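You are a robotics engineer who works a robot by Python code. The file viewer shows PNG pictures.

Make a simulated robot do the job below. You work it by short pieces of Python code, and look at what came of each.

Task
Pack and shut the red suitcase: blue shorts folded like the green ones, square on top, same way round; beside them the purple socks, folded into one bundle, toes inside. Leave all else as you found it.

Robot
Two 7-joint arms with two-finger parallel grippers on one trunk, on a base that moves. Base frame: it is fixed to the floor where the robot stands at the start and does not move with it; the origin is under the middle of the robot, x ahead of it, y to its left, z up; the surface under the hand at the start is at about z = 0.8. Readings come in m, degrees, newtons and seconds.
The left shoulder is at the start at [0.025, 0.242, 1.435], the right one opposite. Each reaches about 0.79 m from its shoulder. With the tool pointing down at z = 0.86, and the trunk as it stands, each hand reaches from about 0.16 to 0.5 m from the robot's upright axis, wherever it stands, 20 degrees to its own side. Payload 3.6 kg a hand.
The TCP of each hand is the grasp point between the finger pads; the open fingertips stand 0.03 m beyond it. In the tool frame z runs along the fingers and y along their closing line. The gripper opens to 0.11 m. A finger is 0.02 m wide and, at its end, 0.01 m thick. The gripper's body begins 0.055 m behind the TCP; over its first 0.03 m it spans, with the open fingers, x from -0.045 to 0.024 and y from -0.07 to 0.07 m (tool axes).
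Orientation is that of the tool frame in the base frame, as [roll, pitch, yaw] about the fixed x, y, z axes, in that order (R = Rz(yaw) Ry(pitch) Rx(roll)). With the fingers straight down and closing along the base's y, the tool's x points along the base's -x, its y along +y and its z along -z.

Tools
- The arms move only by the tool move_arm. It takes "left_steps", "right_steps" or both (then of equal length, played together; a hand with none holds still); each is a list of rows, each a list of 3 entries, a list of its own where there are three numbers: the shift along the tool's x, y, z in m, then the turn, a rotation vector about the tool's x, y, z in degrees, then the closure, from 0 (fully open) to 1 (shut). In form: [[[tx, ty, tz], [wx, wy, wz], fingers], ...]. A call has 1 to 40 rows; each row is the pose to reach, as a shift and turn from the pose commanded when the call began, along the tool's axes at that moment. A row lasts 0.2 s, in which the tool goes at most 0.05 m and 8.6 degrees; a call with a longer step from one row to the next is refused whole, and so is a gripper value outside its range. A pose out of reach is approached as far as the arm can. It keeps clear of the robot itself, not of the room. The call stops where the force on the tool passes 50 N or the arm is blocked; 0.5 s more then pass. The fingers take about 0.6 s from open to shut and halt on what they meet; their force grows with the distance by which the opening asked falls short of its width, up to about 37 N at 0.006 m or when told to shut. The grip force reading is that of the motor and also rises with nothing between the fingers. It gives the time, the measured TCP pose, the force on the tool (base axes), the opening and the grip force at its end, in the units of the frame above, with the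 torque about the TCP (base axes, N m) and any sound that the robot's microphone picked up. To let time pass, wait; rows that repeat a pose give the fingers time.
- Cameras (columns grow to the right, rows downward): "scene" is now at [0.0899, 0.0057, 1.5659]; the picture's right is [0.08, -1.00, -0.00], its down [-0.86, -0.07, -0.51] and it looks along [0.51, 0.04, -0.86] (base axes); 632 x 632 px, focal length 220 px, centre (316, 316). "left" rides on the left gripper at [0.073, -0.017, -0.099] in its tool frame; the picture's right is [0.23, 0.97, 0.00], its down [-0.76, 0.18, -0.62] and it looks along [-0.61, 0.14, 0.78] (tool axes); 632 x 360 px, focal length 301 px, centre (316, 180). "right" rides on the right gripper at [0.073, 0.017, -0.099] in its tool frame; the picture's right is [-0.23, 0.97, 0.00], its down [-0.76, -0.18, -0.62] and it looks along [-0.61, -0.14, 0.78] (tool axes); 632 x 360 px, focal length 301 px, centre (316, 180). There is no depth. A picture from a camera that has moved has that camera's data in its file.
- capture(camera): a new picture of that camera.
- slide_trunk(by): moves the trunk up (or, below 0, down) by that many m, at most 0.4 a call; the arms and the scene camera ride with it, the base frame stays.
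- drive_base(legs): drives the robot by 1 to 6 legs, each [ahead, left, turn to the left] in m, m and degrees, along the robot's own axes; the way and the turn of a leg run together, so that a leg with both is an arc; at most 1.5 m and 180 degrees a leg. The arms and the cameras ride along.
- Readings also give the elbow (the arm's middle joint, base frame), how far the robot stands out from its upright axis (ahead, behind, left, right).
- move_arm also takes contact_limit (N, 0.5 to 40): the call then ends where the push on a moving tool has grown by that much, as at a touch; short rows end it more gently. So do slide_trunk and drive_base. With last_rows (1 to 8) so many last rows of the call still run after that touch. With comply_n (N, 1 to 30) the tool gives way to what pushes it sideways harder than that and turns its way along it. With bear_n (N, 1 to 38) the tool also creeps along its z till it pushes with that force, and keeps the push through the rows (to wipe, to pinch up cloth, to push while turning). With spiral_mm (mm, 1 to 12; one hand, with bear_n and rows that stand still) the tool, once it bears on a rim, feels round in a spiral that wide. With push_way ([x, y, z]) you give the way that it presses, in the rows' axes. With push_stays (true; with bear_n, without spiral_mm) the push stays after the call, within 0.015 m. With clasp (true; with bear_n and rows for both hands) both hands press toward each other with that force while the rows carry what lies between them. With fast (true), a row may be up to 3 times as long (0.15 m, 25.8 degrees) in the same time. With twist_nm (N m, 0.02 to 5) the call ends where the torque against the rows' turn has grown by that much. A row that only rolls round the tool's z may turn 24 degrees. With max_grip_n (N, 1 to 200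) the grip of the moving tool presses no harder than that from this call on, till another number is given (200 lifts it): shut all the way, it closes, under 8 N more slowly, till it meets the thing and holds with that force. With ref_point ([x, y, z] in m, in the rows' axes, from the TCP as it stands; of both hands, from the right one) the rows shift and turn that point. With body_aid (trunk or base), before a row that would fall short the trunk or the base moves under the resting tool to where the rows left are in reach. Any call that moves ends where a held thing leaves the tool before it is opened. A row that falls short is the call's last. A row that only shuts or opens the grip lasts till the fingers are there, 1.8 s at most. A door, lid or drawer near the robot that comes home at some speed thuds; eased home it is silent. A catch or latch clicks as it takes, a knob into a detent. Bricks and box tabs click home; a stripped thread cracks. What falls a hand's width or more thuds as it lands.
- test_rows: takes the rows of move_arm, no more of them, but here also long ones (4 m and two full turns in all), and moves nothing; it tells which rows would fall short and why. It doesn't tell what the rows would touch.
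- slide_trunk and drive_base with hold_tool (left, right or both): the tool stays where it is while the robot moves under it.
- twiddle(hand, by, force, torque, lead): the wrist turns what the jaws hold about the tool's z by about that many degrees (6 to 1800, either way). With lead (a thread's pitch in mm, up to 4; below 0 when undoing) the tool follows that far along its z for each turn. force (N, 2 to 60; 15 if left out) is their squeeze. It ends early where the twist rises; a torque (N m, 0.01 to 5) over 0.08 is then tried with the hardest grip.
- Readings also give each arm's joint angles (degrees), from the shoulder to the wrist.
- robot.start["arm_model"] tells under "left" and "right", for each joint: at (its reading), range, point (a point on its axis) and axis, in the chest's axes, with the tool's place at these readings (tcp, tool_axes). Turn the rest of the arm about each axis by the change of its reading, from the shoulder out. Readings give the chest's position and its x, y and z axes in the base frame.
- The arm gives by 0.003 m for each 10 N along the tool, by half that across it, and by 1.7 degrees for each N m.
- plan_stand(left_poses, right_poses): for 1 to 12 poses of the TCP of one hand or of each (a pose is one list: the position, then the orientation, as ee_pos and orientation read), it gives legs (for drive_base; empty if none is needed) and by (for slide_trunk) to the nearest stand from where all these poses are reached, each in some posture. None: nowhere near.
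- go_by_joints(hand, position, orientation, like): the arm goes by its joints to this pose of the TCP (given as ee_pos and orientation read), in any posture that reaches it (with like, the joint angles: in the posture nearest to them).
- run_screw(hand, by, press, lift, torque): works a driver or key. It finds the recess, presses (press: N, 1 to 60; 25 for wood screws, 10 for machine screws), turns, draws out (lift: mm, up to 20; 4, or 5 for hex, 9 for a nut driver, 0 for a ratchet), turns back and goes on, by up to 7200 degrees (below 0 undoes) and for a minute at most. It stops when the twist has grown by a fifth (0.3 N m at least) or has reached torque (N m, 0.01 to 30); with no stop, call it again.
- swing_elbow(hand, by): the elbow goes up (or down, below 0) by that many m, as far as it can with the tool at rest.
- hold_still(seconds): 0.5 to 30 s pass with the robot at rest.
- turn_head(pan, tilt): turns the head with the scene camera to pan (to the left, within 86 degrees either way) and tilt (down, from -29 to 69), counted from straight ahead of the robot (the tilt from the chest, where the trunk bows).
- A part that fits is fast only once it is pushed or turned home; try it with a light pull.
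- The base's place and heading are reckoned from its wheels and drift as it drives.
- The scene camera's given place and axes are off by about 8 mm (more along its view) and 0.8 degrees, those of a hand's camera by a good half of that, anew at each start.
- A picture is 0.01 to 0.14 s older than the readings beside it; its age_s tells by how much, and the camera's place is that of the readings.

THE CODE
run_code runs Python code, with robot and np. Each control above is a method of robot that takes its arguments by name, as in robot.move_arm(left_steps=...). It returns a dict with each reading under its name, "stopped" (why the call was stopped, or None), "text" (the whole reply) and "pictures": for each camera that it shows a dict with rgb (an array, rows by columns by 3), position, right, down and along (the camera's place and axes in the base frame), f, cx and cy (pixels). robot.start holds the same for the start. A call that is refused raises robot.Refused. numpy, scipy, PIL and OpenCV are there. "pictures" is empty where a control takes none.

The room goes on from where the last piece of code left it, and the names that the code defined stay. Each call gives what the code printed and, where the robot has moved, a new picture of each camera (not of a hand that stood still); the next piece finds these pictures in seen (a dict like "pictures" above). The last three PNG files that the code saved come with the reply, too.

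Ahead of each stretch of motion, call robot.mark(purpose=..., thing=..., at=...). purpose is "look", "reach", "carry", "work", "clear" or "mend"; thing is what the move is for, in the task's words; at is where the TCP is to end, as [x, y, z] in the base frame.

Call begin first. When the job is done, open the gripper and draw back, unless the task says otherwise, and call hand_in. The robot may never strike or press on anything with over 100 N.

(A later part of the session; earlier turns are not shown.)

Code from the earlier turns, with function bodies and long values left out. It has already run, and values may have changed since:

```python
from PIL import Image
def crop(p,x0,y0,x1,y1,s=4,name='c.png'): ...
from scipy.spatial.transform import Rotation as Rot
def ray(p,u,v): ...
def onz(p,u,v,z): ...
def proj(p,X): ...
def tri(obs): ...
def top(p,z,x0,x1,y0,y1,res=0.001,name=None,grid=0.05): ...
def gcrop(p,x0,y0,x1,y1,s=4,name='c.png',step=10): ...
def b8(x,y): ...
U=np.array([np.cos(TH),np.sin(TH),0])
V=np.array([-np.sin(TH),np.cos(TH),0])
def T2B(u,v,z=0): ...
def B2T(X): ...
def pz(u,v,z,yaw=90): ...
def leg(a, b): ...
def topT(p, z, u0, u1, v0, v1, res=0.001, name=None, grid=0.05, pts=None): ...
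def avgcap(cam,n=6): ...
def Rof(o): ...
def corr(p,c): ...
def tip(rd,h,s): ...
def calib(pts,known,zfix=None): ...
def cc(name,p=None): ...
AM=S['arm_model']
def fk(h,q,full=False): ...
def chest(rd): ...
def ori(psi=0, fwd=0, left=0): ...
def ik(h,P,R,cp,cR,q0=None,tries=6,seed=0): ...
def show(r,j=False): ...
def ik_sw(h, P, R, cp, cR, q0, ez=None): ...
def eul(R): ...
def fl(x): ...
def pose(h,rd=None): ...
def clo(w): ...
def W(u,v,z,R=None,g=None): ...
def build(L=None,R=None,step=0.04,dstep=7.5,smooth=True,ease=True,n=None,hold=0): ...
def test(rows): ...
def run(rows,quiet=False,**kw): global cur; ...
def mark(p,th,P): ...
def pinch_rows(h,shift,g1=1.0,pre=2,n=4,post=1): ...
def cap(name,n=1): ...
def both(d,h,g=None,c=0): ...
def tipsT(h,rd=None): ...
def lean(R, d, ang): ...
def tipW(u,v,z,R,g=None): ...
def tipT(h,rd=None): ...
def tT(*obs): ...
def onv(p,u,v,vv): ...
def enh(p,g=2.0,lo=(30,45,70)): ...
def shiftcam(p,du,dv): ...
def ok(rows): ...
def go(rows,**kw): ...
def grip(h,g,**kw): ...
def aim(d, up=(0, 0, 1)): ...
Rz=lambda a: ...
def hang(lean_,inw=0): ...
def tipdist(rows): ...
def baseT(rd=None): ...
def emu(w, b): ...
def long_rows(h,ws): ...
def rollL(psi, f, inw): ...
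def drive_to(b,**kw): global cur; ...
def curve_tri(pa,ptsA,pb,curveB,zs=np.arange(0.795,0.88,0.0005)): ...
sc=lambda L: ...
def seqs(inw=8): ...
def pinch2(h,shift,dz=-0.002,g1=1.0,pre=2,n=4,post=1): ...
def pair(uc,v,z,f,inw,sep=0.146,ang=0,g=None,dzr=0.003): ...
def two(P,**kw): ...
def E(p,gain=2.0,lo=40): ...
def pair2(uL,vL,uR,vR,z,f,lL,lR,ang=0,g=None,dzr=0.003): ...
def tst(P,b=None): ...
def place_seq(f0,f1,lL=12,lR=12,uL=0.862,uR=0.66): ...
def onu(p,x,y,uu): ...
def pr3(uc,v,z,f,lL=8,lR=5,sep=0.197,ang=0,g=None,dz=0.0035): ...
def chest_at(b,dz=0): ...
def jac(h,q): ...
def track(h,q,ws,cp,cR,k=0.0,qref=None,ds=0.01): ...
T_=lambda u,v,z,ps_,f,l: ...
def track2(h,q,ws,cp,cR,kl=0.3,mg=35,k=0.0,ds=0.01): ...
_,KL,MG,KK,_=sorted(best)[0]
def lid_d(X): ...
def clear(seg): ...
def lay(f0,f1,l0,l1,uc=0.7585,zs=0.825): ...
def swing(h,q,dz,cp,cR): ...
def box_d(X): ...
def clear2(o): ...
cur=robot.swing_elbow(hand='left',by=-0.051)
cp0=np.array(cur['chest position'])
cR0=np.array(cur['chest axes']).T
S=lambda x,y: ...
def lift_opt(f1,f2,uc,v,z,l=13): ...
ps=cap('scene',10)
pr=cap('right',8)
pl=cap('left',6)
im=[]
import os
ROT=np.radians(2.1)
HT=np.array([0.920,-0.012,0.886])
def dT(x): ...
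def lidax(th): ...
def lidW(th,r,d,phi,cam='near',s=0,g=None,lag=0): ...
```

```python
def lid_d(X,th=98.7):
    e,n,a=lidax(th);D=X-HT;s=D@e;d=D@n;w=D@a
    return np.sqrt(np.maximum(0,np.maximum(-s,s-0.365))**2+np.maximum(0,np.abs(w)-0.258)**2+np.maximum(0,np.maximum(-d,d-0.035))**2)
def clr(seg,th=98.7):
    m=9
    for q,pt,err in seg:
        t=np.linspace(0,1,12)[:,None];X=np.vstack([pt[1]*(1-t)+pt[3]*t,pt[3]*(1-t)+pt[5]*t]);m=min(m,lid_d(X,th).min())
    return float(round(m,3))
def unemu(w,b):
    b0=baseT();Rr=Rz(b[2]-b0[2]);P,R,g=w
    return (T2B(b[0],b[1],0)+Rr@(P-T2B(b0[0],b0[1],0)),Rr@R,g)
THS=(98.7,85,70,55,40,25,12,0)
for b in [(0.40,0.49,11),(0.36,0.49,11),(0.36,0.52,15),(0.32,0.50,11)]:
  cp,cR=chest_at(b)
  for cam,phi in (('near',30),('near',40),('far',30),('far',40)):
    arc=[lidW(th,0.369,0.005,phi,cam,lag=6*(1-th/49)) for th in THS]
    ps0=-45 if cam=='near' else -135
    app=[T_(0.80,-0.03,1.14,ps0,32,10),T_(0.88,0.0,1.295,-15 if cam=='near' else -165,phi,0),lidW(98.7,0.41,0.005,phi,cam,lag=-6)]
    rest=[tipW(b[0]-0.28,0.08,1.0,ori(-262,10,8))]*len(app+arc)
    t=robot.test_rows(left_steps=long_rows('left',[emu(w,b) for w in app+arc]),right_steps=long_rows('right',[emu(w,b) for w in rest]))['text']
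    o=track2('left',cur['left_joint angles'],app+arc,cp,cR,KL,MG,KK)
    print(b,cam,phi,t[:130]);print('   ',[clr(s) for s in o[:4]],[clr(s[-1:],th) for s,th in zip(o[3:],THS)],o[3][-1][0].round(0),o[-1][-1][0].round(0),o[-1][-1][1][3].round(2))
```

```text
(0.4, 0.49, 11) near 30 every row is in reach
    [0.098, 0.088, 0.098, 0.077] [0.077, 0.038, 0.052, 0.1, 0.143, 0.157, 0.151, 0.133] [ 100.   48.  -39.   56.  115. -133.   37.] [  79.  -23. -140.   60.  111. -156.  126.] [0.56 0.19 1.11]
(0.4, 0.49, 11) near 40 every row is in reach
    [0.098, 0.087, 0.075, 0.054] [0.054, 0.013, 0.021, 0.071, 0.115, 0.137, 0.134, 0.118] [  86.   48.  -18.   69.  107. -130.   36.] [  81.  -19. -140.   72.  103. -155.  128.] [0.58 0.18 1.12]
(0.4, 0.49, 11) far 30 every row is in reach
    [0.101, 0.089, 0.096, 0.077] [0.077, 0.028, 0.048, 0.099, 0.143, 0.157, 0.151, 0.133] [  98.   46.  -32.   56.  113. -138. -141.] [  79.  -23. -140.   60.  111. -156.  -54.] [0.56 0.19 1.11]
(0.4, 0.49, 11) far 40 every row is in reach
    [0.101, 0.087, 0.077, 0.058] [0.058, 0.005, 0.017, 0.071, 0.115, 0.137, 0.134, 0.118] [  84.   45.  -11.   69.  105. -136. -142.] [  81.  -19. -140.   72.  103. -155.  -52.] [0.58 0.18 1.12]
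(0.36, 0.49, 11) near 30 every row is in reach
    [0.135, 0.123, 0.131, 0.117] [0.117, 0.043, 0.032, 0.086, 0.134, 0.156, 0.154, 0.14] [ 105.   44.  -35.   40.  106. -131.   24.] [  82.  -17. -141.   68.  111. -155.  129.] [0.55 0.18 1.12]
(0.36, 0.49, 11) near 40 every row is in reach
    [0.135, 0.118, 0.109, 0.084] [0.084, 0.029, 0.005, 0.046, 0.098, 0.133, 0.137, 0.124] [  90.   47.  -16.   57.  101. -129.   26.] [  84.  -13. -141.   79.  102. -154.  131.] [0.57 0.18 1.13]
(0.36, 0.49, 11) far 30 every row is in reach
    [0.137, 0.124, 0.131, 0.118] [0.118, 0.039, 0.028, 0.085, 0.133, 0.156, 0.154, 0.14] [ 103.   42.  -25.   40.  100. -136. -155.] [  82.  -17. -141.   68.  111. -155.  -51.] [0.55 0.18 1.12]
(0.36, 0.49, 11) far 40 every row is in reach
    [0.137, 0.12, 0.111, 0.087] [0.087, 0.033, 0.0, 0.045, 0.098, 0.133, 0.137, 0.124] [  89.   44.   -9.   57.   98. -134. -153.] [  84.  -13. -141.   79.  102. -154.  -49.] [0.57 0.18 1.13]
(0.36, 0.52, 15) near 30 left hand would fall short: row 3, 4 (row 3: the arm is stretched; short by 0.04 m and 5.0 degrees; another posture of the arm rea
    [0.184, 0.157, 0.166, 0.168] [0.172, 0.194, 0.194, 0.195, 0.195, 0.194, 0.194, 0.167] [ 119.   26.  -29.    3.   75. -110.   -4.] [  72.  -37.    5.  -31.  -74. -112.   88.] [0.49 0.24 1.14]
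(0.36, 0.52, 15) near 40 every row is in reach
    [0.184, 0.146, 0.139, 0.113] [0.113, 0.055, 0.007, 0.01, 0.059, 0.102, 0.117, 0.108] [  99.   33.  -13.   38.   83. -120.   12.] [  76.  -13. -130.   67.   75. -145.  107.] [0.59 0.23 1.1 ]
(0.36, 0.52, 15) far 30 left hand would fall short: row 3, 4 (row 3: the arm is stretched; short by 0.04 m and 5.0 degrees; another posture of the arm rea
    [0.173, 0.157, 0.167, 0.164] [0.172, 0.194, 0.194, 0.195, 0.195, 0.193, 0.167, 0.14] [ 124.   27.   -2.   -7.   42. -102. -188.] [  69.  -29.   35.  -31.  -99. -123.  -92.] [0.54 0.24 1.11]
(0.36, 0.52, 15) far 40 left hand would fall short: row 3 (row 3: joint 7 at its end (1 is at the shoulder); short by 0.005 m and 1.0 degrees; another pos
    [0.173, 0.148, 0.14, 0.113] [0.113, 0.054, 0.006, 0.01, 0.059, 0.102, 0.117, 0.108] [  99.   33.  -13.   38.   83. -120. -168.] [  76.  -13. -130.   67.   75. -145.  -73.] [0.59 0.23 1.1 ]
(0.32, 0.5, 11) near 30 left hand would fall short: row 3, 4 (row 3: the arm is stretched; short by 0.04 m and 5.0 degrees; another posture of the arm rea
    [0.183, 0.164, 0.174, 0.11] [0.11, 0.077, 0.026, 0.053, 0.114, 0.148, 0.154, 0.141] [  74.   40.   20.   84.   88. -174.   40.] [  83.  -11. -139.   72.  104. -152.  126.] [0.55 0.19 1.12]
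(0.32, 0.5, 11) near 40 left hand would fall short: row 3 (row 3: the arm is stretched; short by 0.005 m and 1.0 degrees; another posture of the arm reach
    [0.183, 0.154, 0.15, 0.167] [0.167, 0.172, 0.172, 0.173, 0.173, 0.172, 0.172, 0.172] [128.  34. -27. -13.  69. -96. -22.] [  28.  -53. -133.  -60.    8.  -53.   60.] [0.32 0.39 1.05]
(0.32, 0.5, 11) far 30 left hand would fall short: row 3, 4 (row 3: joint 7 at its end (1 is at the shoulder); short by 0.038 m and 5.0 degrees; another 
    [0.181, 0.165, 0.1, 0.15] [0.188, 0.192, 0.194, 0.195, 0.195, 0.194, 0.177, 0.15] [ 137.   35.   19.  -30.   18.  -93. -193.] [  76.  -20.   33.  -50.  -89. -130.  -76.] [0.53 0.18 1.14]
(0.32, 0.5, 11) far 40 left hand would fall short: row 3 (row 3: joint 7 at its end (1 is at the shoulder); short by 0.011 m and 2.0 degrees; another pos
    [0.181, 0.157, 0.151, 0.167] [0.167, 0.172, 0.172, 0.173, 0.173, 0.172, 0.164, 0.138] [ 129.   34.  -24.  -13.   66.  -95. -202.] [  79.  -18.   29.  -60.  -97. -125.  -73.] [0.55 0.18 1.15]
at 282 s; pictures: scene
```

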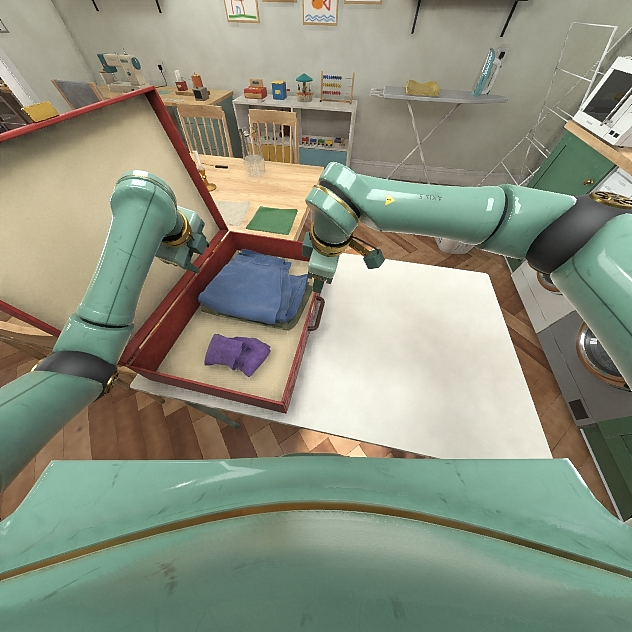

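```python
def chest_at2(b,dz):
    z=cp0[2]+dz;tilt=max(0.3,6.8*(1.42-z)/0.2);ah=0.044*tilt/6.8
    Rr=Rz(b[2]-baseT()[2]);fw=cR0[:,0].copy();fw[2]=0;fw/=np.linalg.norm(fw);fw=Rr@fw;lf=np.cross([0,0,1],fw)
    Rc=Rot.from_rotvec(lf*np.radians(tilt)).as_matrix()@np.stack([fw,lf,[0,0,1]],1)
    return T2B(b[0],b[1],z)+fw*ah,Rc
rg=np.array(AM['left']['range'])
def margin(o): 
    Q=np.array([x[0] for s in o for x in s]);return np.minimum(Q-rg[:,0],rg[:,1]-Q).min(0).round(0)
b0=tuple(baseT())
for b in [b0,(0.41,0.49,11)]:
 for dz in (0,0.08,0.14):
  cp,cR=chest_at2(b,dz)
  for p0,p1 in ((10,40),(20,45)):
    cam='near'
    arc=[lidW(th,0.369,0.005,p0+(p1-p0)*min(1,(98.7-th)/85),cam,lag=6*(1-th/49)) for th in THS]
    app=[T_(0.76,-0.05,1.16,-45,20,5),T_(0.85,-0.02,1.30,-15,p0,0),lidW(98.7,0.41,0.005,p0,cam,lag=-6)]
    o=track2('left',cur['left_joint angles'],app+arc,cp,cR,KL,MG,KK)
    print(np.round(b,2),dz,p0,p1,[clr(s) for s in o[:4]],[clr(s[-1:],th) for s,th in zip(o[3:],THS)],margin(o),o[-1][-1][1][3].round(2))
```

```text
[ 0.46  0.49 11.2 ] 0 10 40 [0.063, 0.08, 0.143, 0.105] [0.105, 0.085, 0.103, 0.13, 0.156, 0.147, 0.13, 0.108] [43. -4.  8. 12.  8.  7. 42.] [0.6 0.2 1.1]
[ 0.46  0.49 11.2 ] 0 20 45 [0.063, 0.071, 0.095, 0.072] [0.072, 0.069, 0.096, 0.124, 0.138, 0.135, 0.12, 0.1] [51. -2.  8. 31. 21.  8. 41.] [0.61 0.19 1.11]
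[ 0.46  0.49 11.2 ] 0.08 10 40 [0.104, 0.092, 0.142, 0.119] [0.119, 0.106, 0.127, 0.152, 0.153, 0.144, 0.12, 0.131] [ 61. -12.   9.   8.  22.  13.  47.] [0.54 0.31 1.1 ]
[ 0.46  0.49 11.2 ] 0.08 20 45 [0.104, 0.081, 0.101, 0.082] [0.082, 0.07, 0.098, 0.122, 0.136, 0.132, 0.111, 0.108] [70. -4. 13. 31. 34. 13. 46.] [0.58 0.28 1.1 ]
[ 0.46  0.49 11.2 ] 0.14 10 40 [0.127, 0.114, 0.149, 0.132] [0.132, 0.106, 0.124, 0.141, 0.147, 0.138, 0.128, 0.399] [-1043.  -862.  -613.  -687. -1301.  -672.  -236.] [0.44 0.35 1.29]
[ 0.46  0.49 11.2 ] 0.14 20 45 [0.127, 0.101, 0.111, 0.095] [0.095, 0.071, 0.08, 0.107, 0.123, 0.124, 0.117, 0.217] [ 74. -33. -21. -67.  44.  15.  54.] [0.45 0.46 1.18]
[ 0.41  0.49 11.  ] 0 10 40 [0.105, 0.113, 0.172, 0.141] [0.174, 0.168, 0.171, 0.155, 0.108, 0.051, 0.011, 0.023] [  39.  -11.   63.  -32.    4. -106.   54.] [0.62 0.32 0.95]
[ 0.41  0.49 11.  ] 0 20 45 [0.105, 0.106, 0.131, 0.107] [0.107, 0.06, 0.076, 0.109, 0.129, 0.135, 0.124, 0.108] [45.  5.  7. 10. 24.  9. 40.] [0.6  0.18 1.12]
[ 0.41  0.49 11.  ] 0.08 10 40 [0.145, 0.128, 0.173, 0.207] [0.207, 0.216, 0.21, 0.203, 0.193, 0.182, 0.172, 0.15] [ 35. -45.  81. -88.  26.  15.  77.] [0.51 0.26 1.15]
[ 0.41  0.49 11.  ] 0.08 20 45 [0.145, 0.118, 0.131, 0.115] [0.115, 0.072, 0.075, 0.102, 0.123, 0.13, 0.115, 0.109] [69.  6. 15. 30. 37. 15. 47.] [0.59 0.25 1.11]
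[ 0.41  0.49 11.  ] 0.14 10 40 [0.172, 0.154, 0.178, 0.184] [0.184, 0.095, 0.088, 0.116, 0.133, 0.135, 0.13, 0.158] [ 68. -10.  -1.  -4.  38.  11.  57.] [0.5  0.36 1.13]
[ 0.41  0.49 11.  ] 0.14 20 45 [0.172, 0.14, 0.143, 0.131] [0.131, 0.075, 0.06, 0.074, 0.087, 0.096, 0.107, 0.176] [83. -5. -4.  6. 48. 13. 71.] [0.53 0.28 1.18]
at 282 s; pictures: none, as the robot has not moved
```

```python
def mkarc(p0,p1,l0=-6,l1=6,cam='near',ths=THS,r=0.369,d=0.005,g=None):
    return [lidW(th,r,d,p0+(p1-p0)*min(1,(98.7-th)/80),cam,lag=l1+(l0-l1)*th/98.7,g=g) for th in ths]
restR=tipW(0.17,0.10,0.99,ori(-262,10,8),clo(0.06))
for p0,p1,l1 in ((5,42,8),(10,45,8),(10,50,8)):
  arc=mkarc(p0,p1,-8,l1)
  for app in ([T_(0.70,-0.08,1.12,-60,28,8),T_(0.74,-0.06,1.29,-25,14,3)],[T_(0.72,-0.12,1.12,-60,28,8),T_(0.78,-0.10,1.30,-25,12,3)]):
    app=app+[lidW(98.7,0.415,0.005,p0,lag=-8)]
    t=robot.test_rows(left_steps=long_rows('left',app+arc),right_steps=long_rows('right',[restR]*len(app+arc)))['text']
    o=track2('left',cur['left_joint angles'],app+arc,cp0,cR0,KL,MG,KK)
    print(p0,p1,t[:150]);print('   ',[clr(s) for s in o[:4]],[clr(s[-1:],th) for s,th in zip(o[3:],THS)],margin(o),o[2][-1][1][3].round(2),o[-1][-1][0].round(0))
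```

```text
5 42 left hand would fall short: row 3 (row 3: the arm is stretched; short by 0.032 m and 3.0 degrees; another posture of the arm reaches the last pose; wi
    [0.097, 0.124, 0.158, 0.193] [0.193, 0.219, 0.152, 0.076, 0.114, 0.119, 0.104, 0.092] [  18.   -6.   39.  -87.   11. -109.    4.] [0.86 0.26 1.4 ] [  64.  -29.   49.  -42. -110. -138.   99.]
5 42 left hand would fall short: row 3 (row 3: the arm is stretched; short by 0.064 m and 7.0 degrees; another posture of the arm reaches the last pose; wi
    [0.097, 0.159, 0.132, 0.127] [0.131, 0.089, 0.102, 0.13, 0.153, 0.142, 0.126, 0.107] [ 38.  -2.  10.  -3. -30. -51.  42.] [0.92 0.3  1.38] [  77.  -25. -137.   64.  100. -155.  124.]
10 45 every row is in reach
    [0.097, 0.124, 0.142, 0.104] [0.104, 0.085, 0.102, 0.13, 0.146, 0.135, 0.121, 0.102] [44. -1. 10. 12. 16.  9. 41.] [0.86 0.24 1.37] [  78.  -24. -137.   68.   98. -155.  125.]
10 45 every row is in reach
    [0.097, 0.159, 0.159, 0.092] [0.092, 0.07, 0.092, 0.123, 0.14, 0.133, 0.12, 0.102] [ 41.  -1.  10. -11.  24.  -4.  41.] [0.87 0.24 1.36] [  78.  -24. -137.   68.   98. -155.  125.]
10 50 every row is in reach
    [0.097, 0.124, 0.142, 0.104] [0.104, 0.084, 0.103, 0.13, 0.138, 0.126, 0.11, 0.092] [44.  2. 10. 12. 16.  9. 40.] [0.86 0.24 1.37] [  78.  -21. -137.   73.   93. -155.  125.]
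10 50 every row is in reach
    [0.097, 0.159, 0.159, 0.092] [0.092, 0.069, 0.092, 0.122, 0.133, 0.124, 0.11, 0.092] [ 41.   2.  10. -11.  24.  -4.  40.] [0.87 0.24 1.36] [  78.  -21. -137.   73.   93. -155.  125.]
at 282 s; pictures: scene
```

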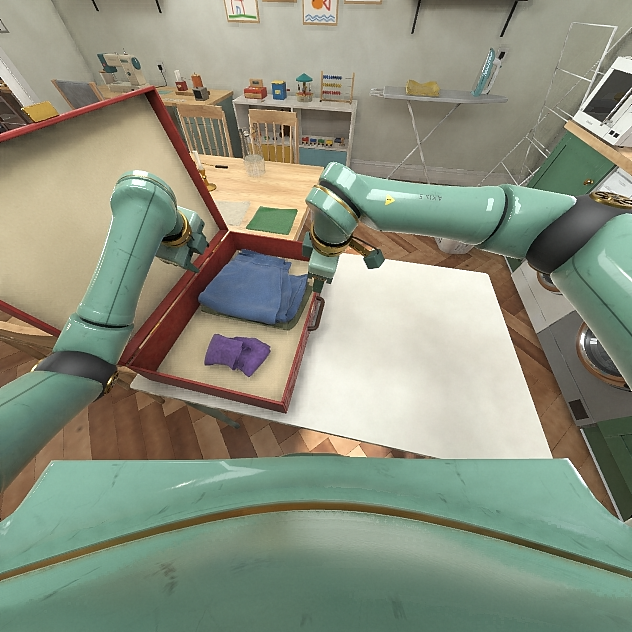

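```python
g=clo(0.032)
app=[T_(0.70,-0.08,1.12,-60,28,8),T_(0.76,-0.055,1.285,-25,15,3),lidW(98.7,0.408,0.005,13,lag=-8,g=g)]
Rr=[tipW(0.36,0.04,1.0,ori(-268,14,8)),tipW(0.22,0.085,0.995,ori(-263,11,8)),restR]
rows=build(L=app,R=Rr,step=0.04)
o=track2('left',cur['left_joint angles'],[(pose('left')[0]+pose('left')[1]@np.array(r_[0]),pose('left')[1]@Rot.from_rotvec(r_[1],degrees=True).as_matrix(),0) for r_ in rows['left_steps']],cp0,cR0,KL,MG,KK)
print([clr(s) for s in o]);
# hand points against the lid along the way
p0_,R0_=pose('left');m=[]
for r_ in rows['left_steps']:
    Pp=p0_+R0_@np.array(r_[0]);Rp=R0_@Rot.from_rotvec(r_[1],degrees=True).as_matrix()
    X=np.array([B2T(Pp+Rp@np.array(x)) for x in [(0,.04,.03),(0,-.04,.03),(0.024,.07,-.055),(0.024,-.07,-.055),(-.045,.07,-.055),(-.045,-.07,-.055),(.095,-.017,-.099)]]);m.append(round(float(lid_d(X).min()),3))
print(m)
if min(clr(s) for s in o)>0.08 and min(m)>0.025:
    mark('reach','red suitcase: lid tab',app[-1][0])
    r=go(rows);show(cur,True)
    pl=cap('left',4);ps2=cap('scene',4)
    Image.fromarray(pl['rgb']).resize((1264,720),Image.BICUBIC).save('c.png')
```

```text
[0.098, 0.108, 0.129, 0.141, 0.136, 0.131, 0.128, 0.128, 0.13, 0.138, 0.152, 0.156, 0.147, 0.137, 0.128, 0.124, 0.124, 0.128]
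[0.064, 0.106, 0.142, 0.173, 0.196, 0.21, 0.22, 0.214, 0.208, 0.205, 0.19, 0.171, 0.145, 0.113, 0.078, 0.048, 0.045, 0.05]
left [ 0.9878 -0.0051  1.3175] z [-0.02 -0.23 -0.97] y [ 1.   -0.03 -0.02] F [0.0, 0.3, 0.0] w 0.0314 gf 0.1 elbow [0.91 0.27 1.34] 
right [0.1659 0.1055 1.0211] z [ 0.13 -0.17 -0.98] y [-0.13  0.97 -0.19] F [-0.1, -0.3, 0.1] w 0.0608 gf 0.1 elbow [-0.08  0.33  1.22] 
clock 286.5 stopped None base [0.458 0.485] -78.8 chest [0.466 0.443 1.221] out [0.62, 0.29, 0.5, 0.62]
["left joints allow a turn about the tool's z of: [230.0, -140.0]", "right joints allow a turn about the tool's z of: [60.0, -280.0]"]
left [ 0.9878 -0.0051  1.3175] z [-0.02 -0.23 -0.97] y [ 1.   -0.03 -0.02] F [0.0, 0.3, 0.0] w 0.0314 gf 0.1 elbow [0.91 0.27 1.34] [123.1, 35.6, -75.4, 34.6, 140.2, -146.2, 45.8]
right [0.1659 0.1055 1.0211] z [ 0.13 -0.17 -0.98] y [-0.13  0.97 -0.19] F [-0.1, -0.3, 0.1] w 0.0608 gf 0.1 elbow [-0.08  0.33  1.22] [88.8, 97.5, -85.5, 140.9, -122.0, 89.4, 110.8]
clock 286.5 stopped None base [0.458 0.485] -78.8 chest [0.466 0.443 1.221] out [0.62, 0.29, 0.5, 0.62]
["left joints allow a turn about the tool's z of: [230.0, -140.0]", "right joints allow a turn about the tool's z of: [60.0, -280.0]"]
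at 287 s; pictures: scene, right, left, c.png
```

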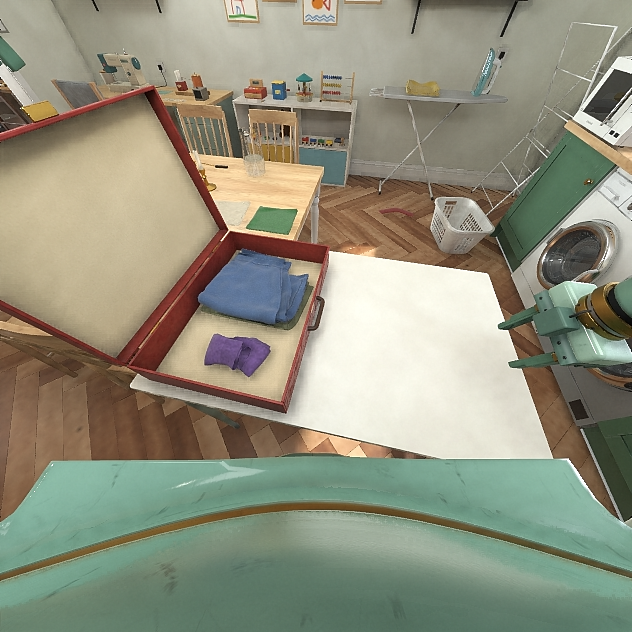

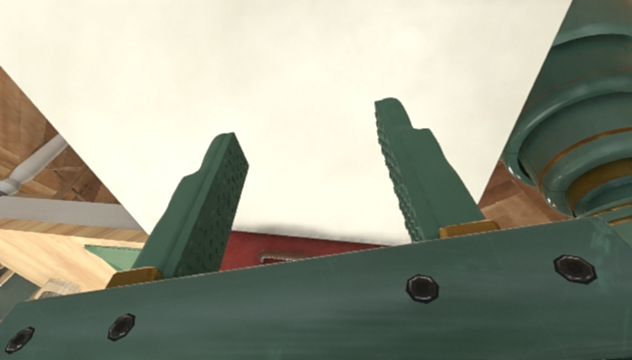

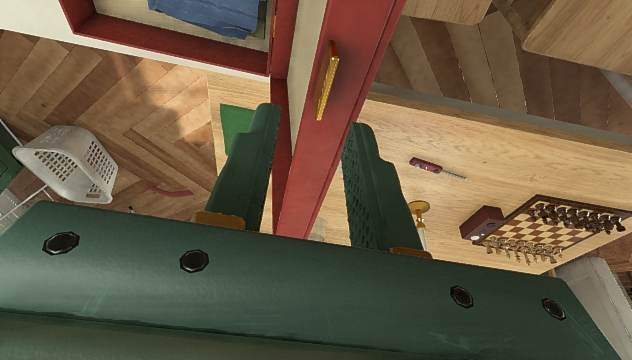

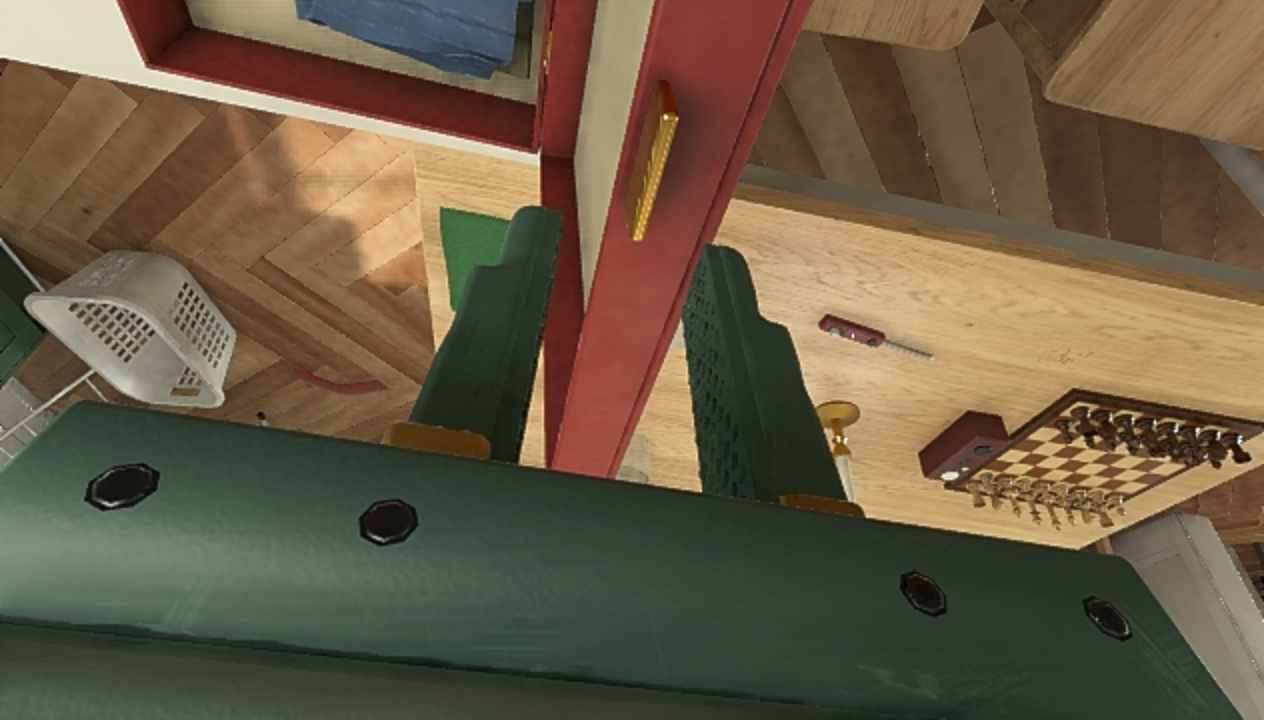

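```python
gcrop(pl,290,20,380,140,8,'a.png')
gcrop(E(ps2,1.2,0),0,50,90,140,10,'b.png')
pts={}
for nm,s_,l_ in (('near top',(21,107),(335,58)),('far top',(47.5,100.5),(318,119)),('near base',(35,121.5),(330,42)),('far base',(58,114),(313.5,110))):
    X,e=tT((ps,*s_),(pl,*l_));pts[nm]=X;print(nm,X,e)
e_,n_,a_=lidax(98.7)
for nm,X in pts.items(): print(nm,'r,d,s',np.round([(X-HT)@e_,(X-HT)@n_,(X-HT)@a_],3))
# lid wall edges seen by the left camera, on the wall's plane
for nm,x,y in (('rim edge',325,15),('rim edge',290,170),('outer edge',400,15),('outer edge',335,175)):
    o_,d_=ray(pl,x,y);oT=B2T(o_);dT_=B2T(o_+d_)-oT;t=(0.361-(oT-HT)@e_)/(dT_@e_);X=oT+t*dT_;print(nm,X.round(3),np.round([(X-HT)@n_,(X-HT)@a_],3))
print(np.round(tipsT('left'),3)[[0,2,4,6]])
arc=mkarc(13,46,-8,8)
o=track2('left',cur['left_joint angles'],arc,cp0,cR0,KL,MG,KK)
print([clr(s[-1:],th) for s,th in zip(o,THS)],margin(o),[s[-1][1][3].round(2).tolist() for s in o]);print(robot.test_rows(left_steps=long_rows('left',arc))['text'])
```

```text
near top [9.920e-01 1.000e-03 1.256e+00] 4.1
far top [ 0.992 -0.042  1.254] 3.1
near base [9.890e-01 1.000e-03 1.239e+00] 4.1
far base [ 0.99  -0.045  1.239] 0.2
near top r,d,s [0.377 0.015 0.016]
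far top r,d,s [ 0.375  0.017 -0.027]
near base r,d,s [0.359 0.014 0.016]
far base r,d,s [ 0.36   0.017 -0.03 ]
rim edge [0.984 0.017 1.242] [0.008 0.032]
rim edge [ 0.982 -0.11   1.241] [ 0.011 -0.095]
outer edge [1.022 0.024 1.236] [0.047 0.039]
outer edge [ 1.021 -0.113  1.235] [ 0.051 -0.097]
[[ 1.003 -0.022  1.29 ]
 [ 1.003 -0.003  1.286]
 [ 0.971 -0.021  1.291]
 [ 0.972 -0.002  1.286]]
[0.093, 0.082, 0.102, 0.129, 0.142, 0.132, 0.119, 0.1] [47. -0. 10. 32. 24.  9. 41.] [[0.94, 0.28, 1.32], [0.95, 0.3, 1.32], [0.93, 0.27, 1.33], [0.87, 0.23, 1.34], [0.78, 0.19, 1.34], [0.69, 0.17, 1.29], [0.64, 0.17, 1.21], [0.62, 0.19, 1.11]]
every row is in reach
at 287 s; pictures: scene, a.png, b.png
```

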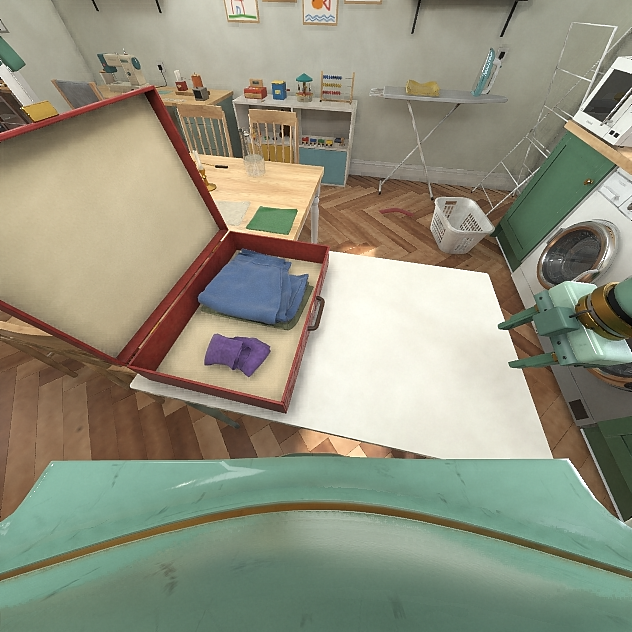

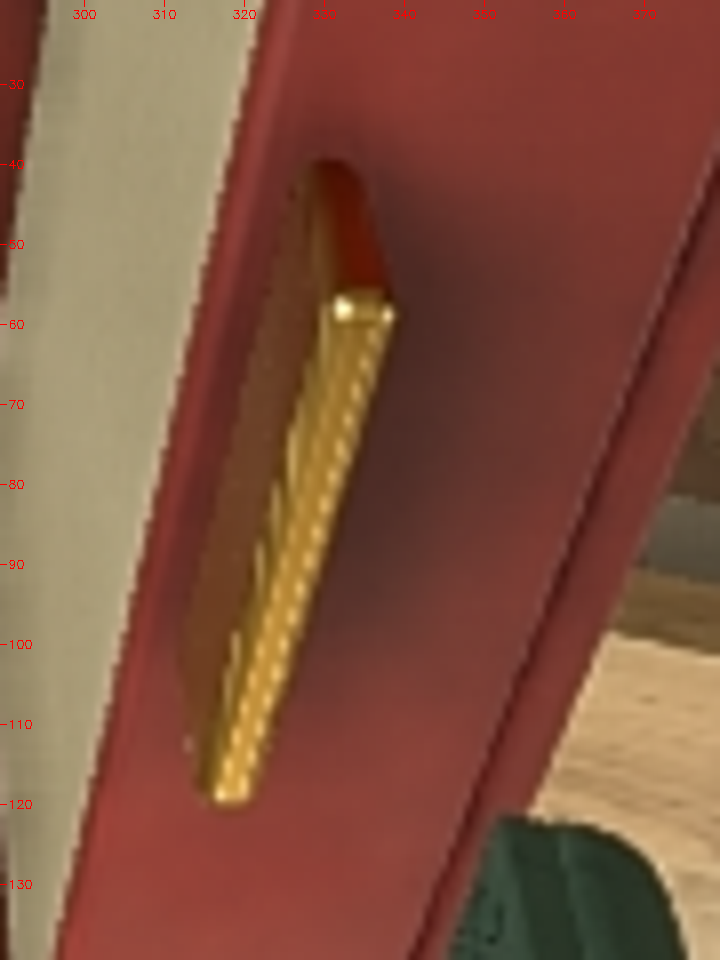

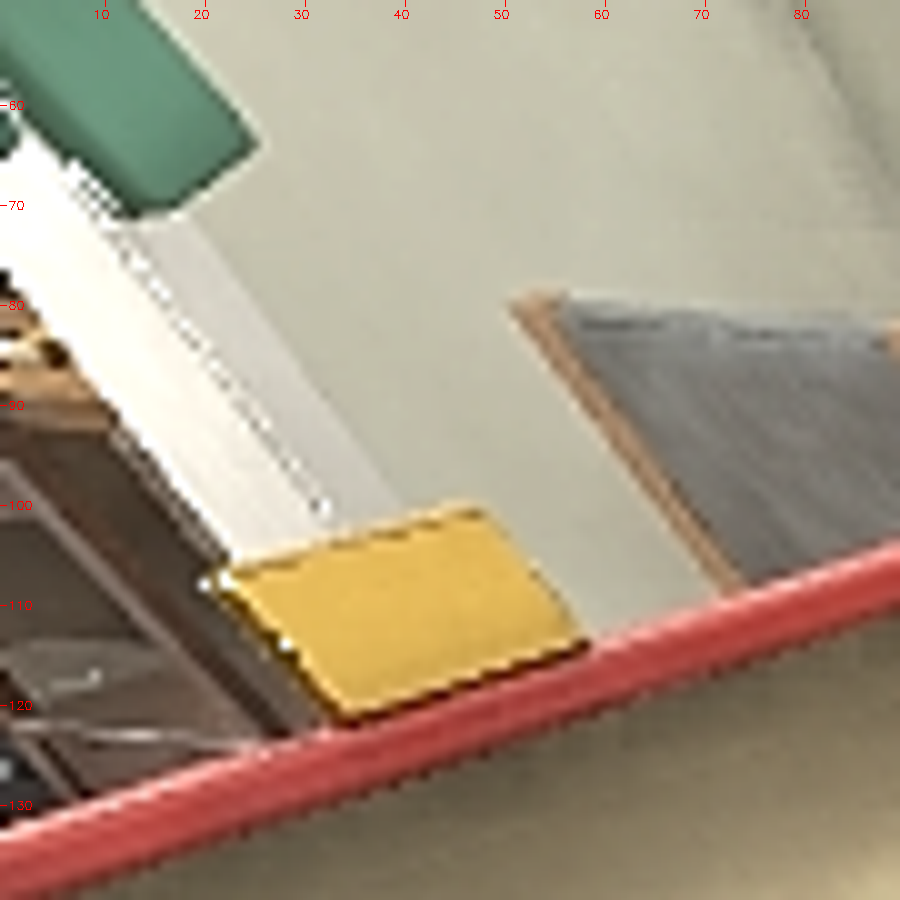

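```python
TP=np.array(tipsT('left'));print(TP.round(3))
print(proj(ps2,np.array([T2B(*x) for x in TP])).round(1))
print(proj(pl,np.array([T2B(*x) for x in TP])).round(1))
# hinge and rim as the left camera sees them from here
print('far-left rim corner',B2T(onz(pl,269.5,75,0.885)).round(3),'far-right',B2T(onz(pl,73,33,0.885)).round(3),'knuckle',B2T(onz(pl,274,25,0.886)).round(3))
print('tab width check',[np.linalg.norm(onz(pl,335,57,z)-onz(pl,318,120,z)).round(4) for z in (1.25,1.256,1.262)])
```

```text
[[ 1.003e+00 -2.200e-02  1.290e+00]
 [ 1.013e+00 -2.300e-02  1.290e+00]
 [ 1.003e+00 -3.000e-03  1.286e+00]
 [ 1.013e+00 -3.000e-03  1.286e+00]
 [ 9.710e-01 -2.100e-02  1.291e+00]
 [ 9.610e-01 -2.100e-02  1.291e+00]
 [ 9.720e-01 -2.000e-03  1.286e+00]
 [ 9.620e-01 -1.000e-03  1.286e+00]]
[[  1.4  69.2]
 [ -4.3  68.9]
 [ -9.1  76.8]
 [-14.8  76.5]
 [ 19.4  70. ]
 [ 25.2  70.3]
 [  9.2  77.7]
 [ 15.1  78. ]]
[[338.7 142.8]
 [357.1 146.5]
 [350.3 107.9]
 [370.1 112.4]
 [278.8 130.5]
 [259.  126.4]
 [285.5  93.4]
 [264.   88.6]]
far-left rim corner [ 0.918 -0.264  0.885] far-right [ 0.559 -0.263  0.885] knuckle [ 0.918 -0.166  0.886]
tab width check [np.float64(0.045), np.float64(0.0432), np.float64(0.0415)]
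at 287 s; pictures: none, as the robot has not moved
```

```python
HT=np.array([0.922,-0.014,0.886]);TH0=100.0
e_,n_,a_=lidax(TH0);Xc=(pts['near top']+pts['far top'])/2;print('tab r,d,s',np.round([(Xc-HT)@e_,(Xc-HT)@n_,(Xc-HT)@a_],4))
D0=0.0065;S0=-0.006
g=clo(0.02)
w=lidW(TH0,0.374,D0,13,s=S0,g=g,lag=-6)
r=go(build(L=[w],step=0.015))
pl=cap('left',4);ps2=cap('scene',4)
gcrop(pl,250,50,400,200,6,'a.png')
gcrop(E(ps2,1.2,0),0,50,90,140,10,'b.png')
```

```text
tab r,d,s [ 0.3756  0.005  -0.0039]
left [ 0.9952 -0.0168  1.2822] z [-0.07 -0.23 -0.97] y [ 1.   -0.04 -0.06] F [-0.3, 0.4, 0.1] w 0.0188 gf 0.0 elbow [0.91 0.26 1.33] 
right [0.1659 0.1053 1.021 ] z [ 0.13 -0.17 -0.98] y [-0.13  0.97 -0.19] F [0.0, -0.6, -0.2] w 0.0608 gf 0.1 elbow [-0.08  0.33  1.22] 
clock 288.2 stopped None base [0.458 0.485] -78.8 chest [0.466 0.443 1.221] out [0.63, 0.29, 0.51, 0.62]
["left joints allow a turn about the tool's z of: [220.0, -140.0]"]
at 288 s; pictures: scene, left, a.png, b.png
```

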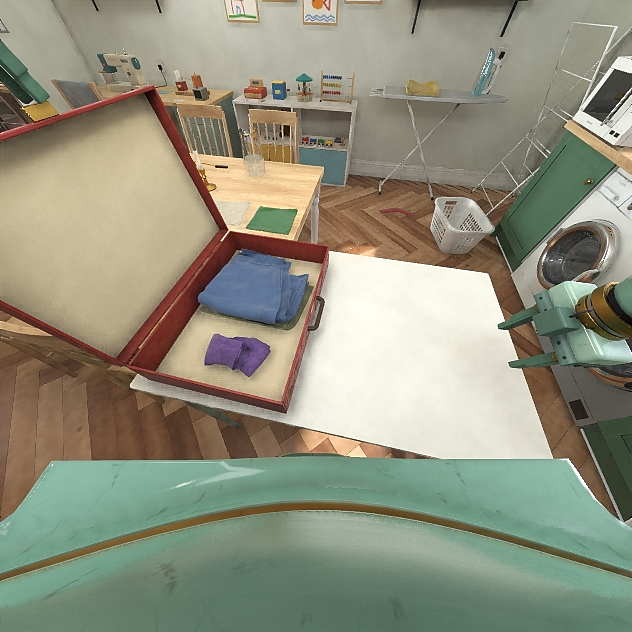

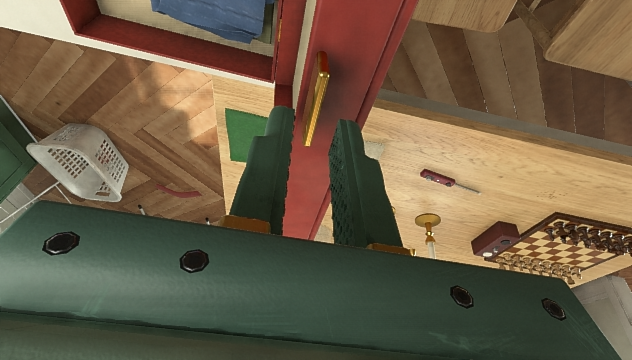

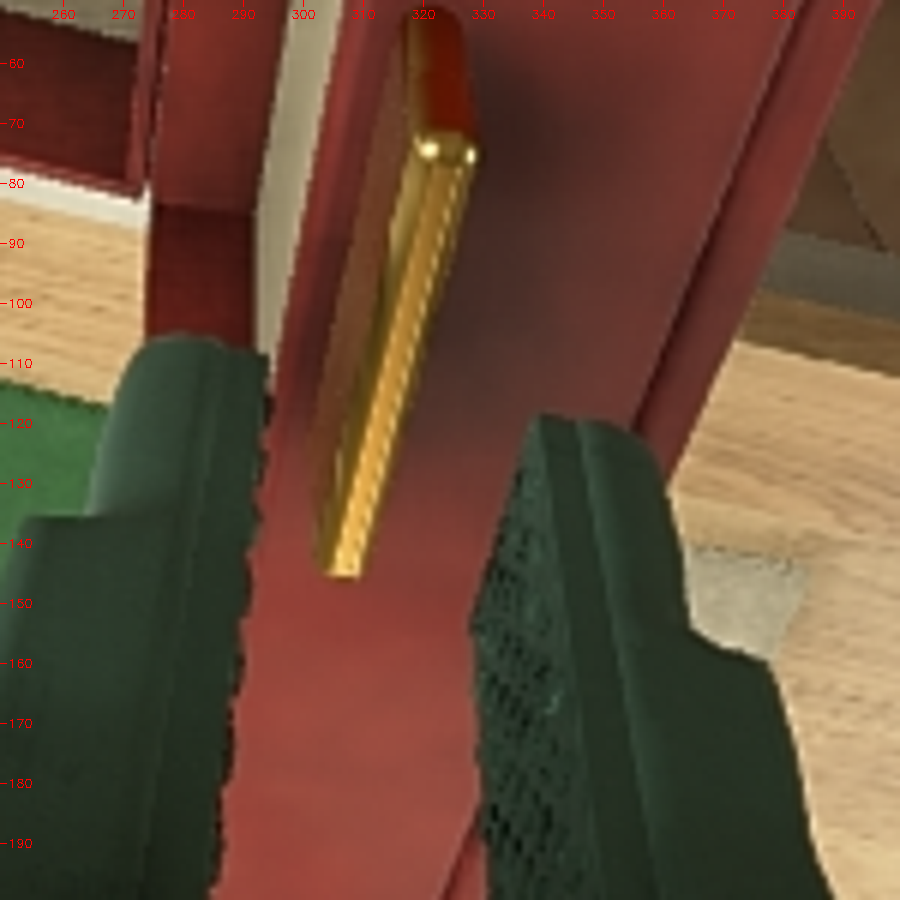

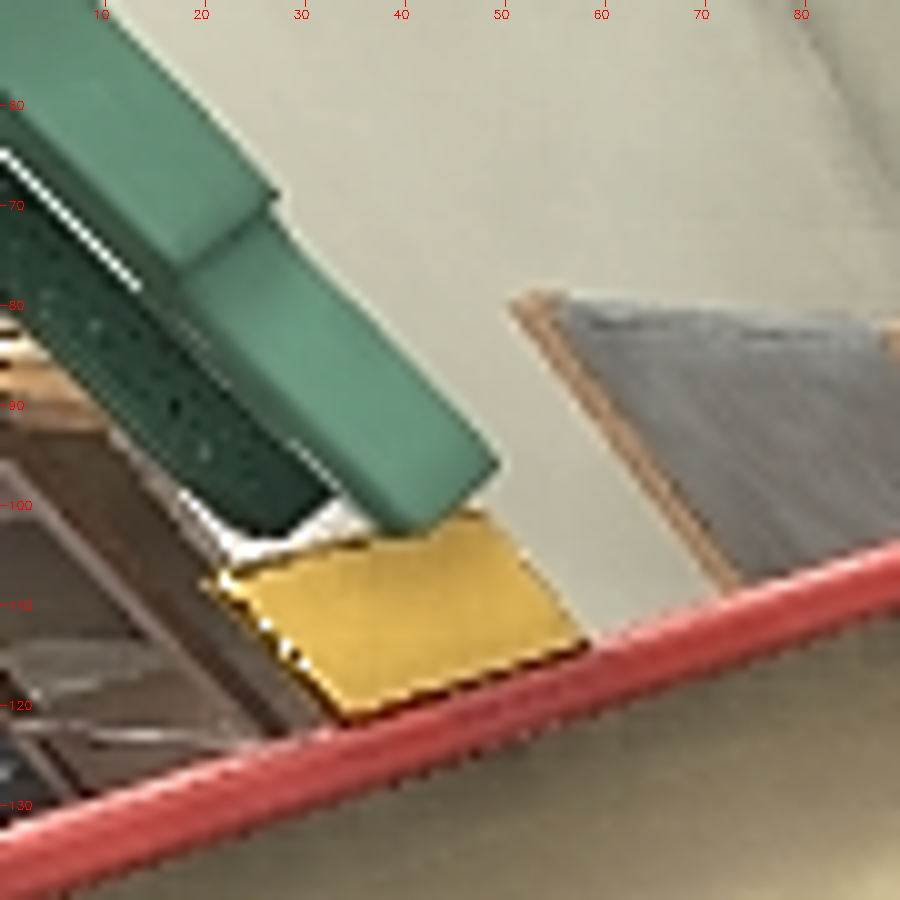

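```python
S0=-0.003
ws=[lidW(TH0,r_,D0,13,s=S0,lag=-6) for r_ in (0.366,0.360,0.356,0.352,0.348,0.344)]
rows=long_rows('left',ws)
p,R=pose('left');back=fl(R.T@dT(e_*0.004))
rows.append([fl(np.array(rows[-1][0])+np.array(back)),rows[-1][1],clo(0.009)])
r=run(dict(left_steps=rows),contact_limit=3,last_rows=1)
print(r['text'][:300])
X=tipT('left');print('r,d,s',np.round([(X-HT)@e_,(X-HT)@n_,(X-HT)@a_],4))
pl=cap('left',4);ps2=cap('scene',4)
gcrop(pl,250,50,400,200,6,'a.png')
gcrop(E(ps2,1.2,0),0,50,90,140,10,'b.png')
```

```text
left [ 0.9931 -0.0125  1.2679] z [-0.07 -0.22 -0.97] y [ 1.   -0.04 -0.07] F [0.2, 0.3, 0.1] w 0.0096 gf 0.1 elbow [0.93 0.27 1.31] 
right [0.166  0.1053 1.0211] z [ 0.13 -0.17 -0.98] y [-0.13  0.97 -0.19] F [0.1, -0.3, -0.1] w 0.0608 gf 0.1 elbow [-0.08  0.33  1.22] 
clock 290.9 stopped None base [0.458 0.485] -78.8 chest [0.466 0.443 1.221] out [0.63, 0.29, 0.51, 0.62]
["left joints allow a turn about the tool's z of: [230.0, -140.0]", 'a touch in row 5; it went on from row 7']
clock: 290.9
left_ee_pos: [1.3158, -0.2645, 1.2679]
left_orientation: [-176.1, 12.7, 68.1]
left_force: [0.2, 0.3, 0.1]
left_wrist_torque: [-0.04, 0.01, 0.01]
left_grip_width: 0.0096
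left_finger_force: 0.1
left_joint angles: [116.3, 40.0, -73.0, 40.9, 137.7, -139.8, 43.4]
left_elbow: [1.3551, 0.023, 
r,d,s [ 0.3593  0.0067 -0.0025]
at 291 s; pictures: scene, left, a.png, b.png
```

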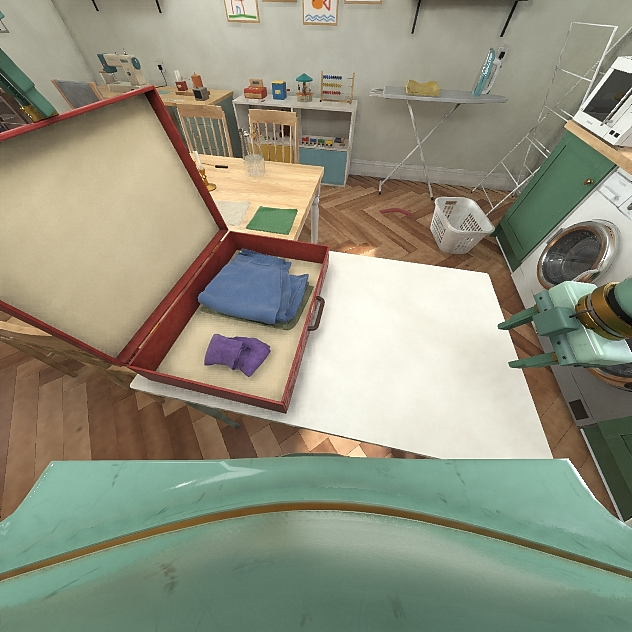

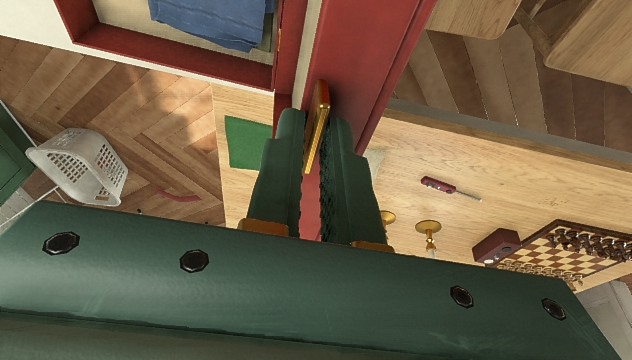

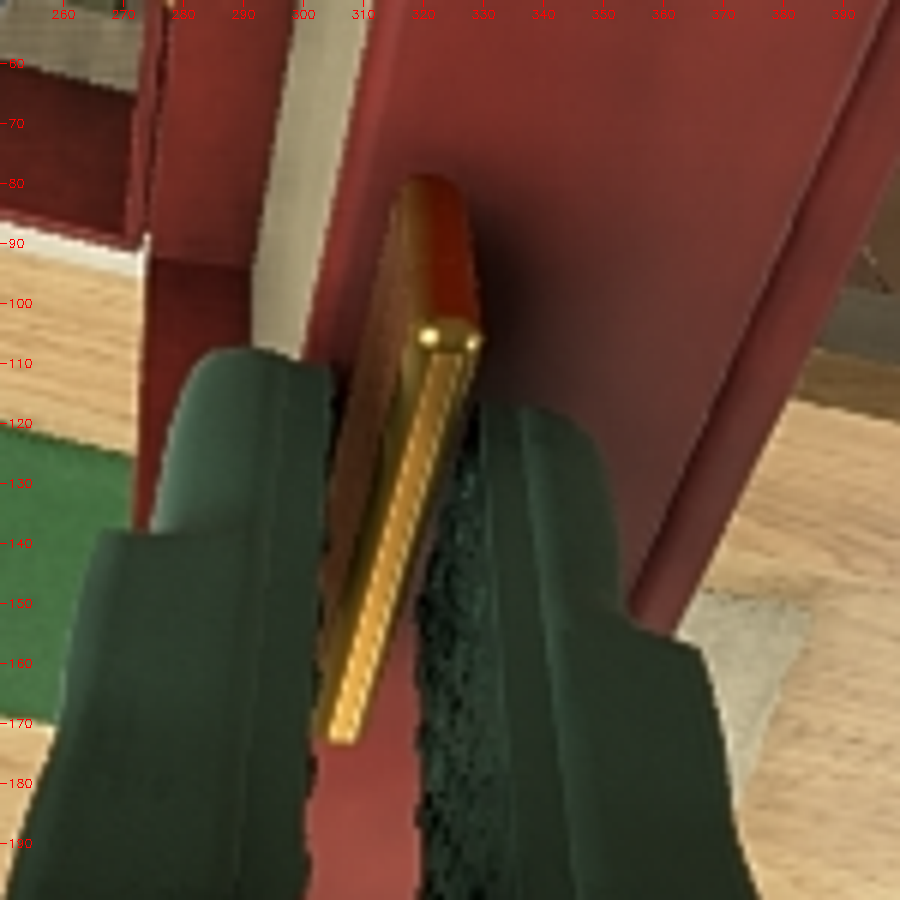

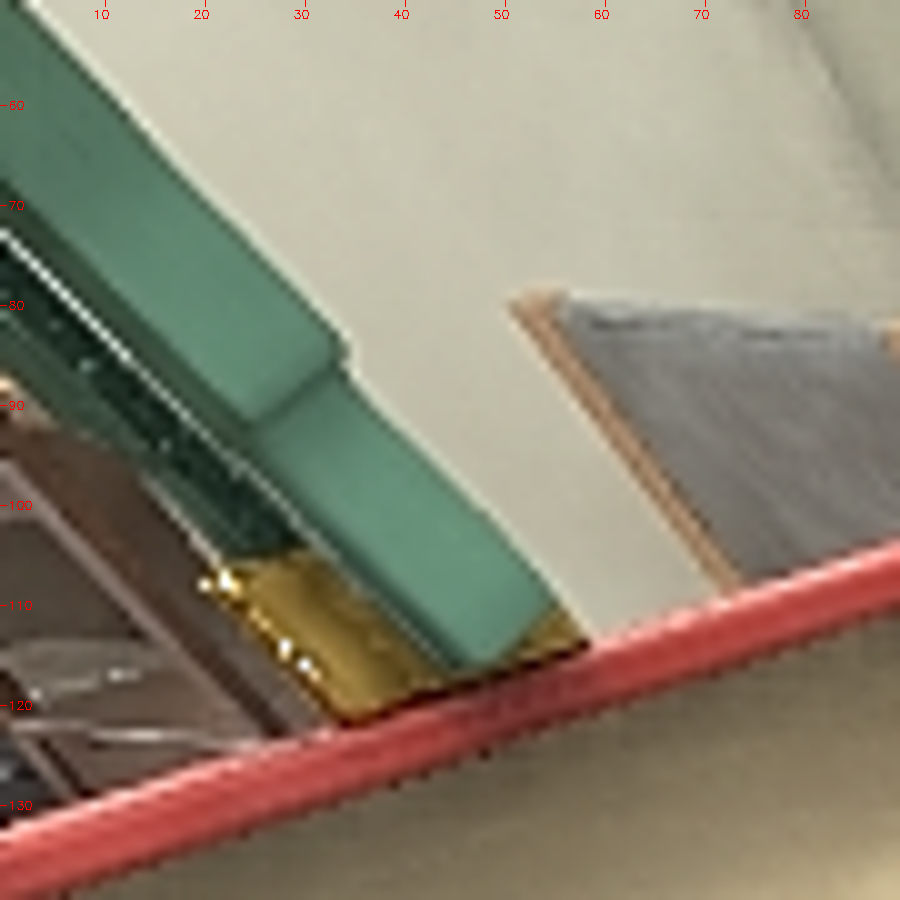

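```python
def lidP(th,dr=0.0,dd=0.0,g=None):
    k=min(1,(TH0-th)/80);phi=13+33*k;lag=6-12*th/TH0
    r_=0.357-0.0035*th/TH0+0.0085*np.sin(np.radians(phi))+0.0039+dr
    return lidW(th,r_,D0+dd,phi,s=-0.003-0.005*k,g=g,lag=lag)
ths=[96,92,88,84,80,75,70,60,50,40,30,20,10,0]
arc=[lidP(t) for t in ths]
o=track2('left',cur['left_joint angles'],arc,cp0,cR0,KL,MG,KK)
cl=[clr(s[-1:],th) for s,th in zip(o,ths)];print(cl,margin(o));print(robot.test_rows(left_steps=long_rows('left',arc))['text'])
for dz in (0.02,0.04,0.06):
    q=np.array(cur['left_joint angles'],float)
    # elbow up
    J,p0,R0_,pt=jac('left',q);z0=(cR0@pt[3])[2]
    for it in range(200):
        J,p,Rt,pt=jac('left',q)
        if (cR0@pt[3])[2]-z0>=dz: break
        n=np.linalg.svd(J)[2][-1];z1=(cR0@jac('left',q+n*0.5)[3][3])[2]-(cR0@pt[3])[2];q=q+np.sign(z1)*n
        for _ in range(2):
            J,p,Rt,_p=jac('left',q);q=q+np.degrees(np.linalg.pinv(J)@np.r_[p0-p,Rot.from_matrix(R0_@Rt.T).as_rotvec()])
    o=track2('left',q,arc,cp0,cR0,KL,MG,KK);print(dz,q.round(0),[clr(s[-1:],th) for s,th in zip(o,ths)][:8])
```

```text
[0.076, 0.072, 0.073, 0.073, 0.08, 0.089, 0.098, 0.114, 0.133, 0.134, 0.13, 0.121, 0.112, 0.095] [50.  1. 11. 33. 26. 10. 43.]
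every row is in reach
0.02 [ 124.   41.  -94.   41.  146. -129.   36.] [0.102, 0.101, 0.104, 0.107, 0.114, 0.119, 0.125, 0.138]
0.04 [ 131.   39. -114.   41.  155. -120.   28.] [0.126, 0.127, 0.133, 0.136, 0.141, 0.147, 0.151, 0.159]
0.06 [ 137.   36. -133.   41.  167. -112.   21.] [0.145, 0.145, 0.15, 0.154, 0.16, 0.163, 0.164, 0.169]
at 291 s; pictures: scene
```

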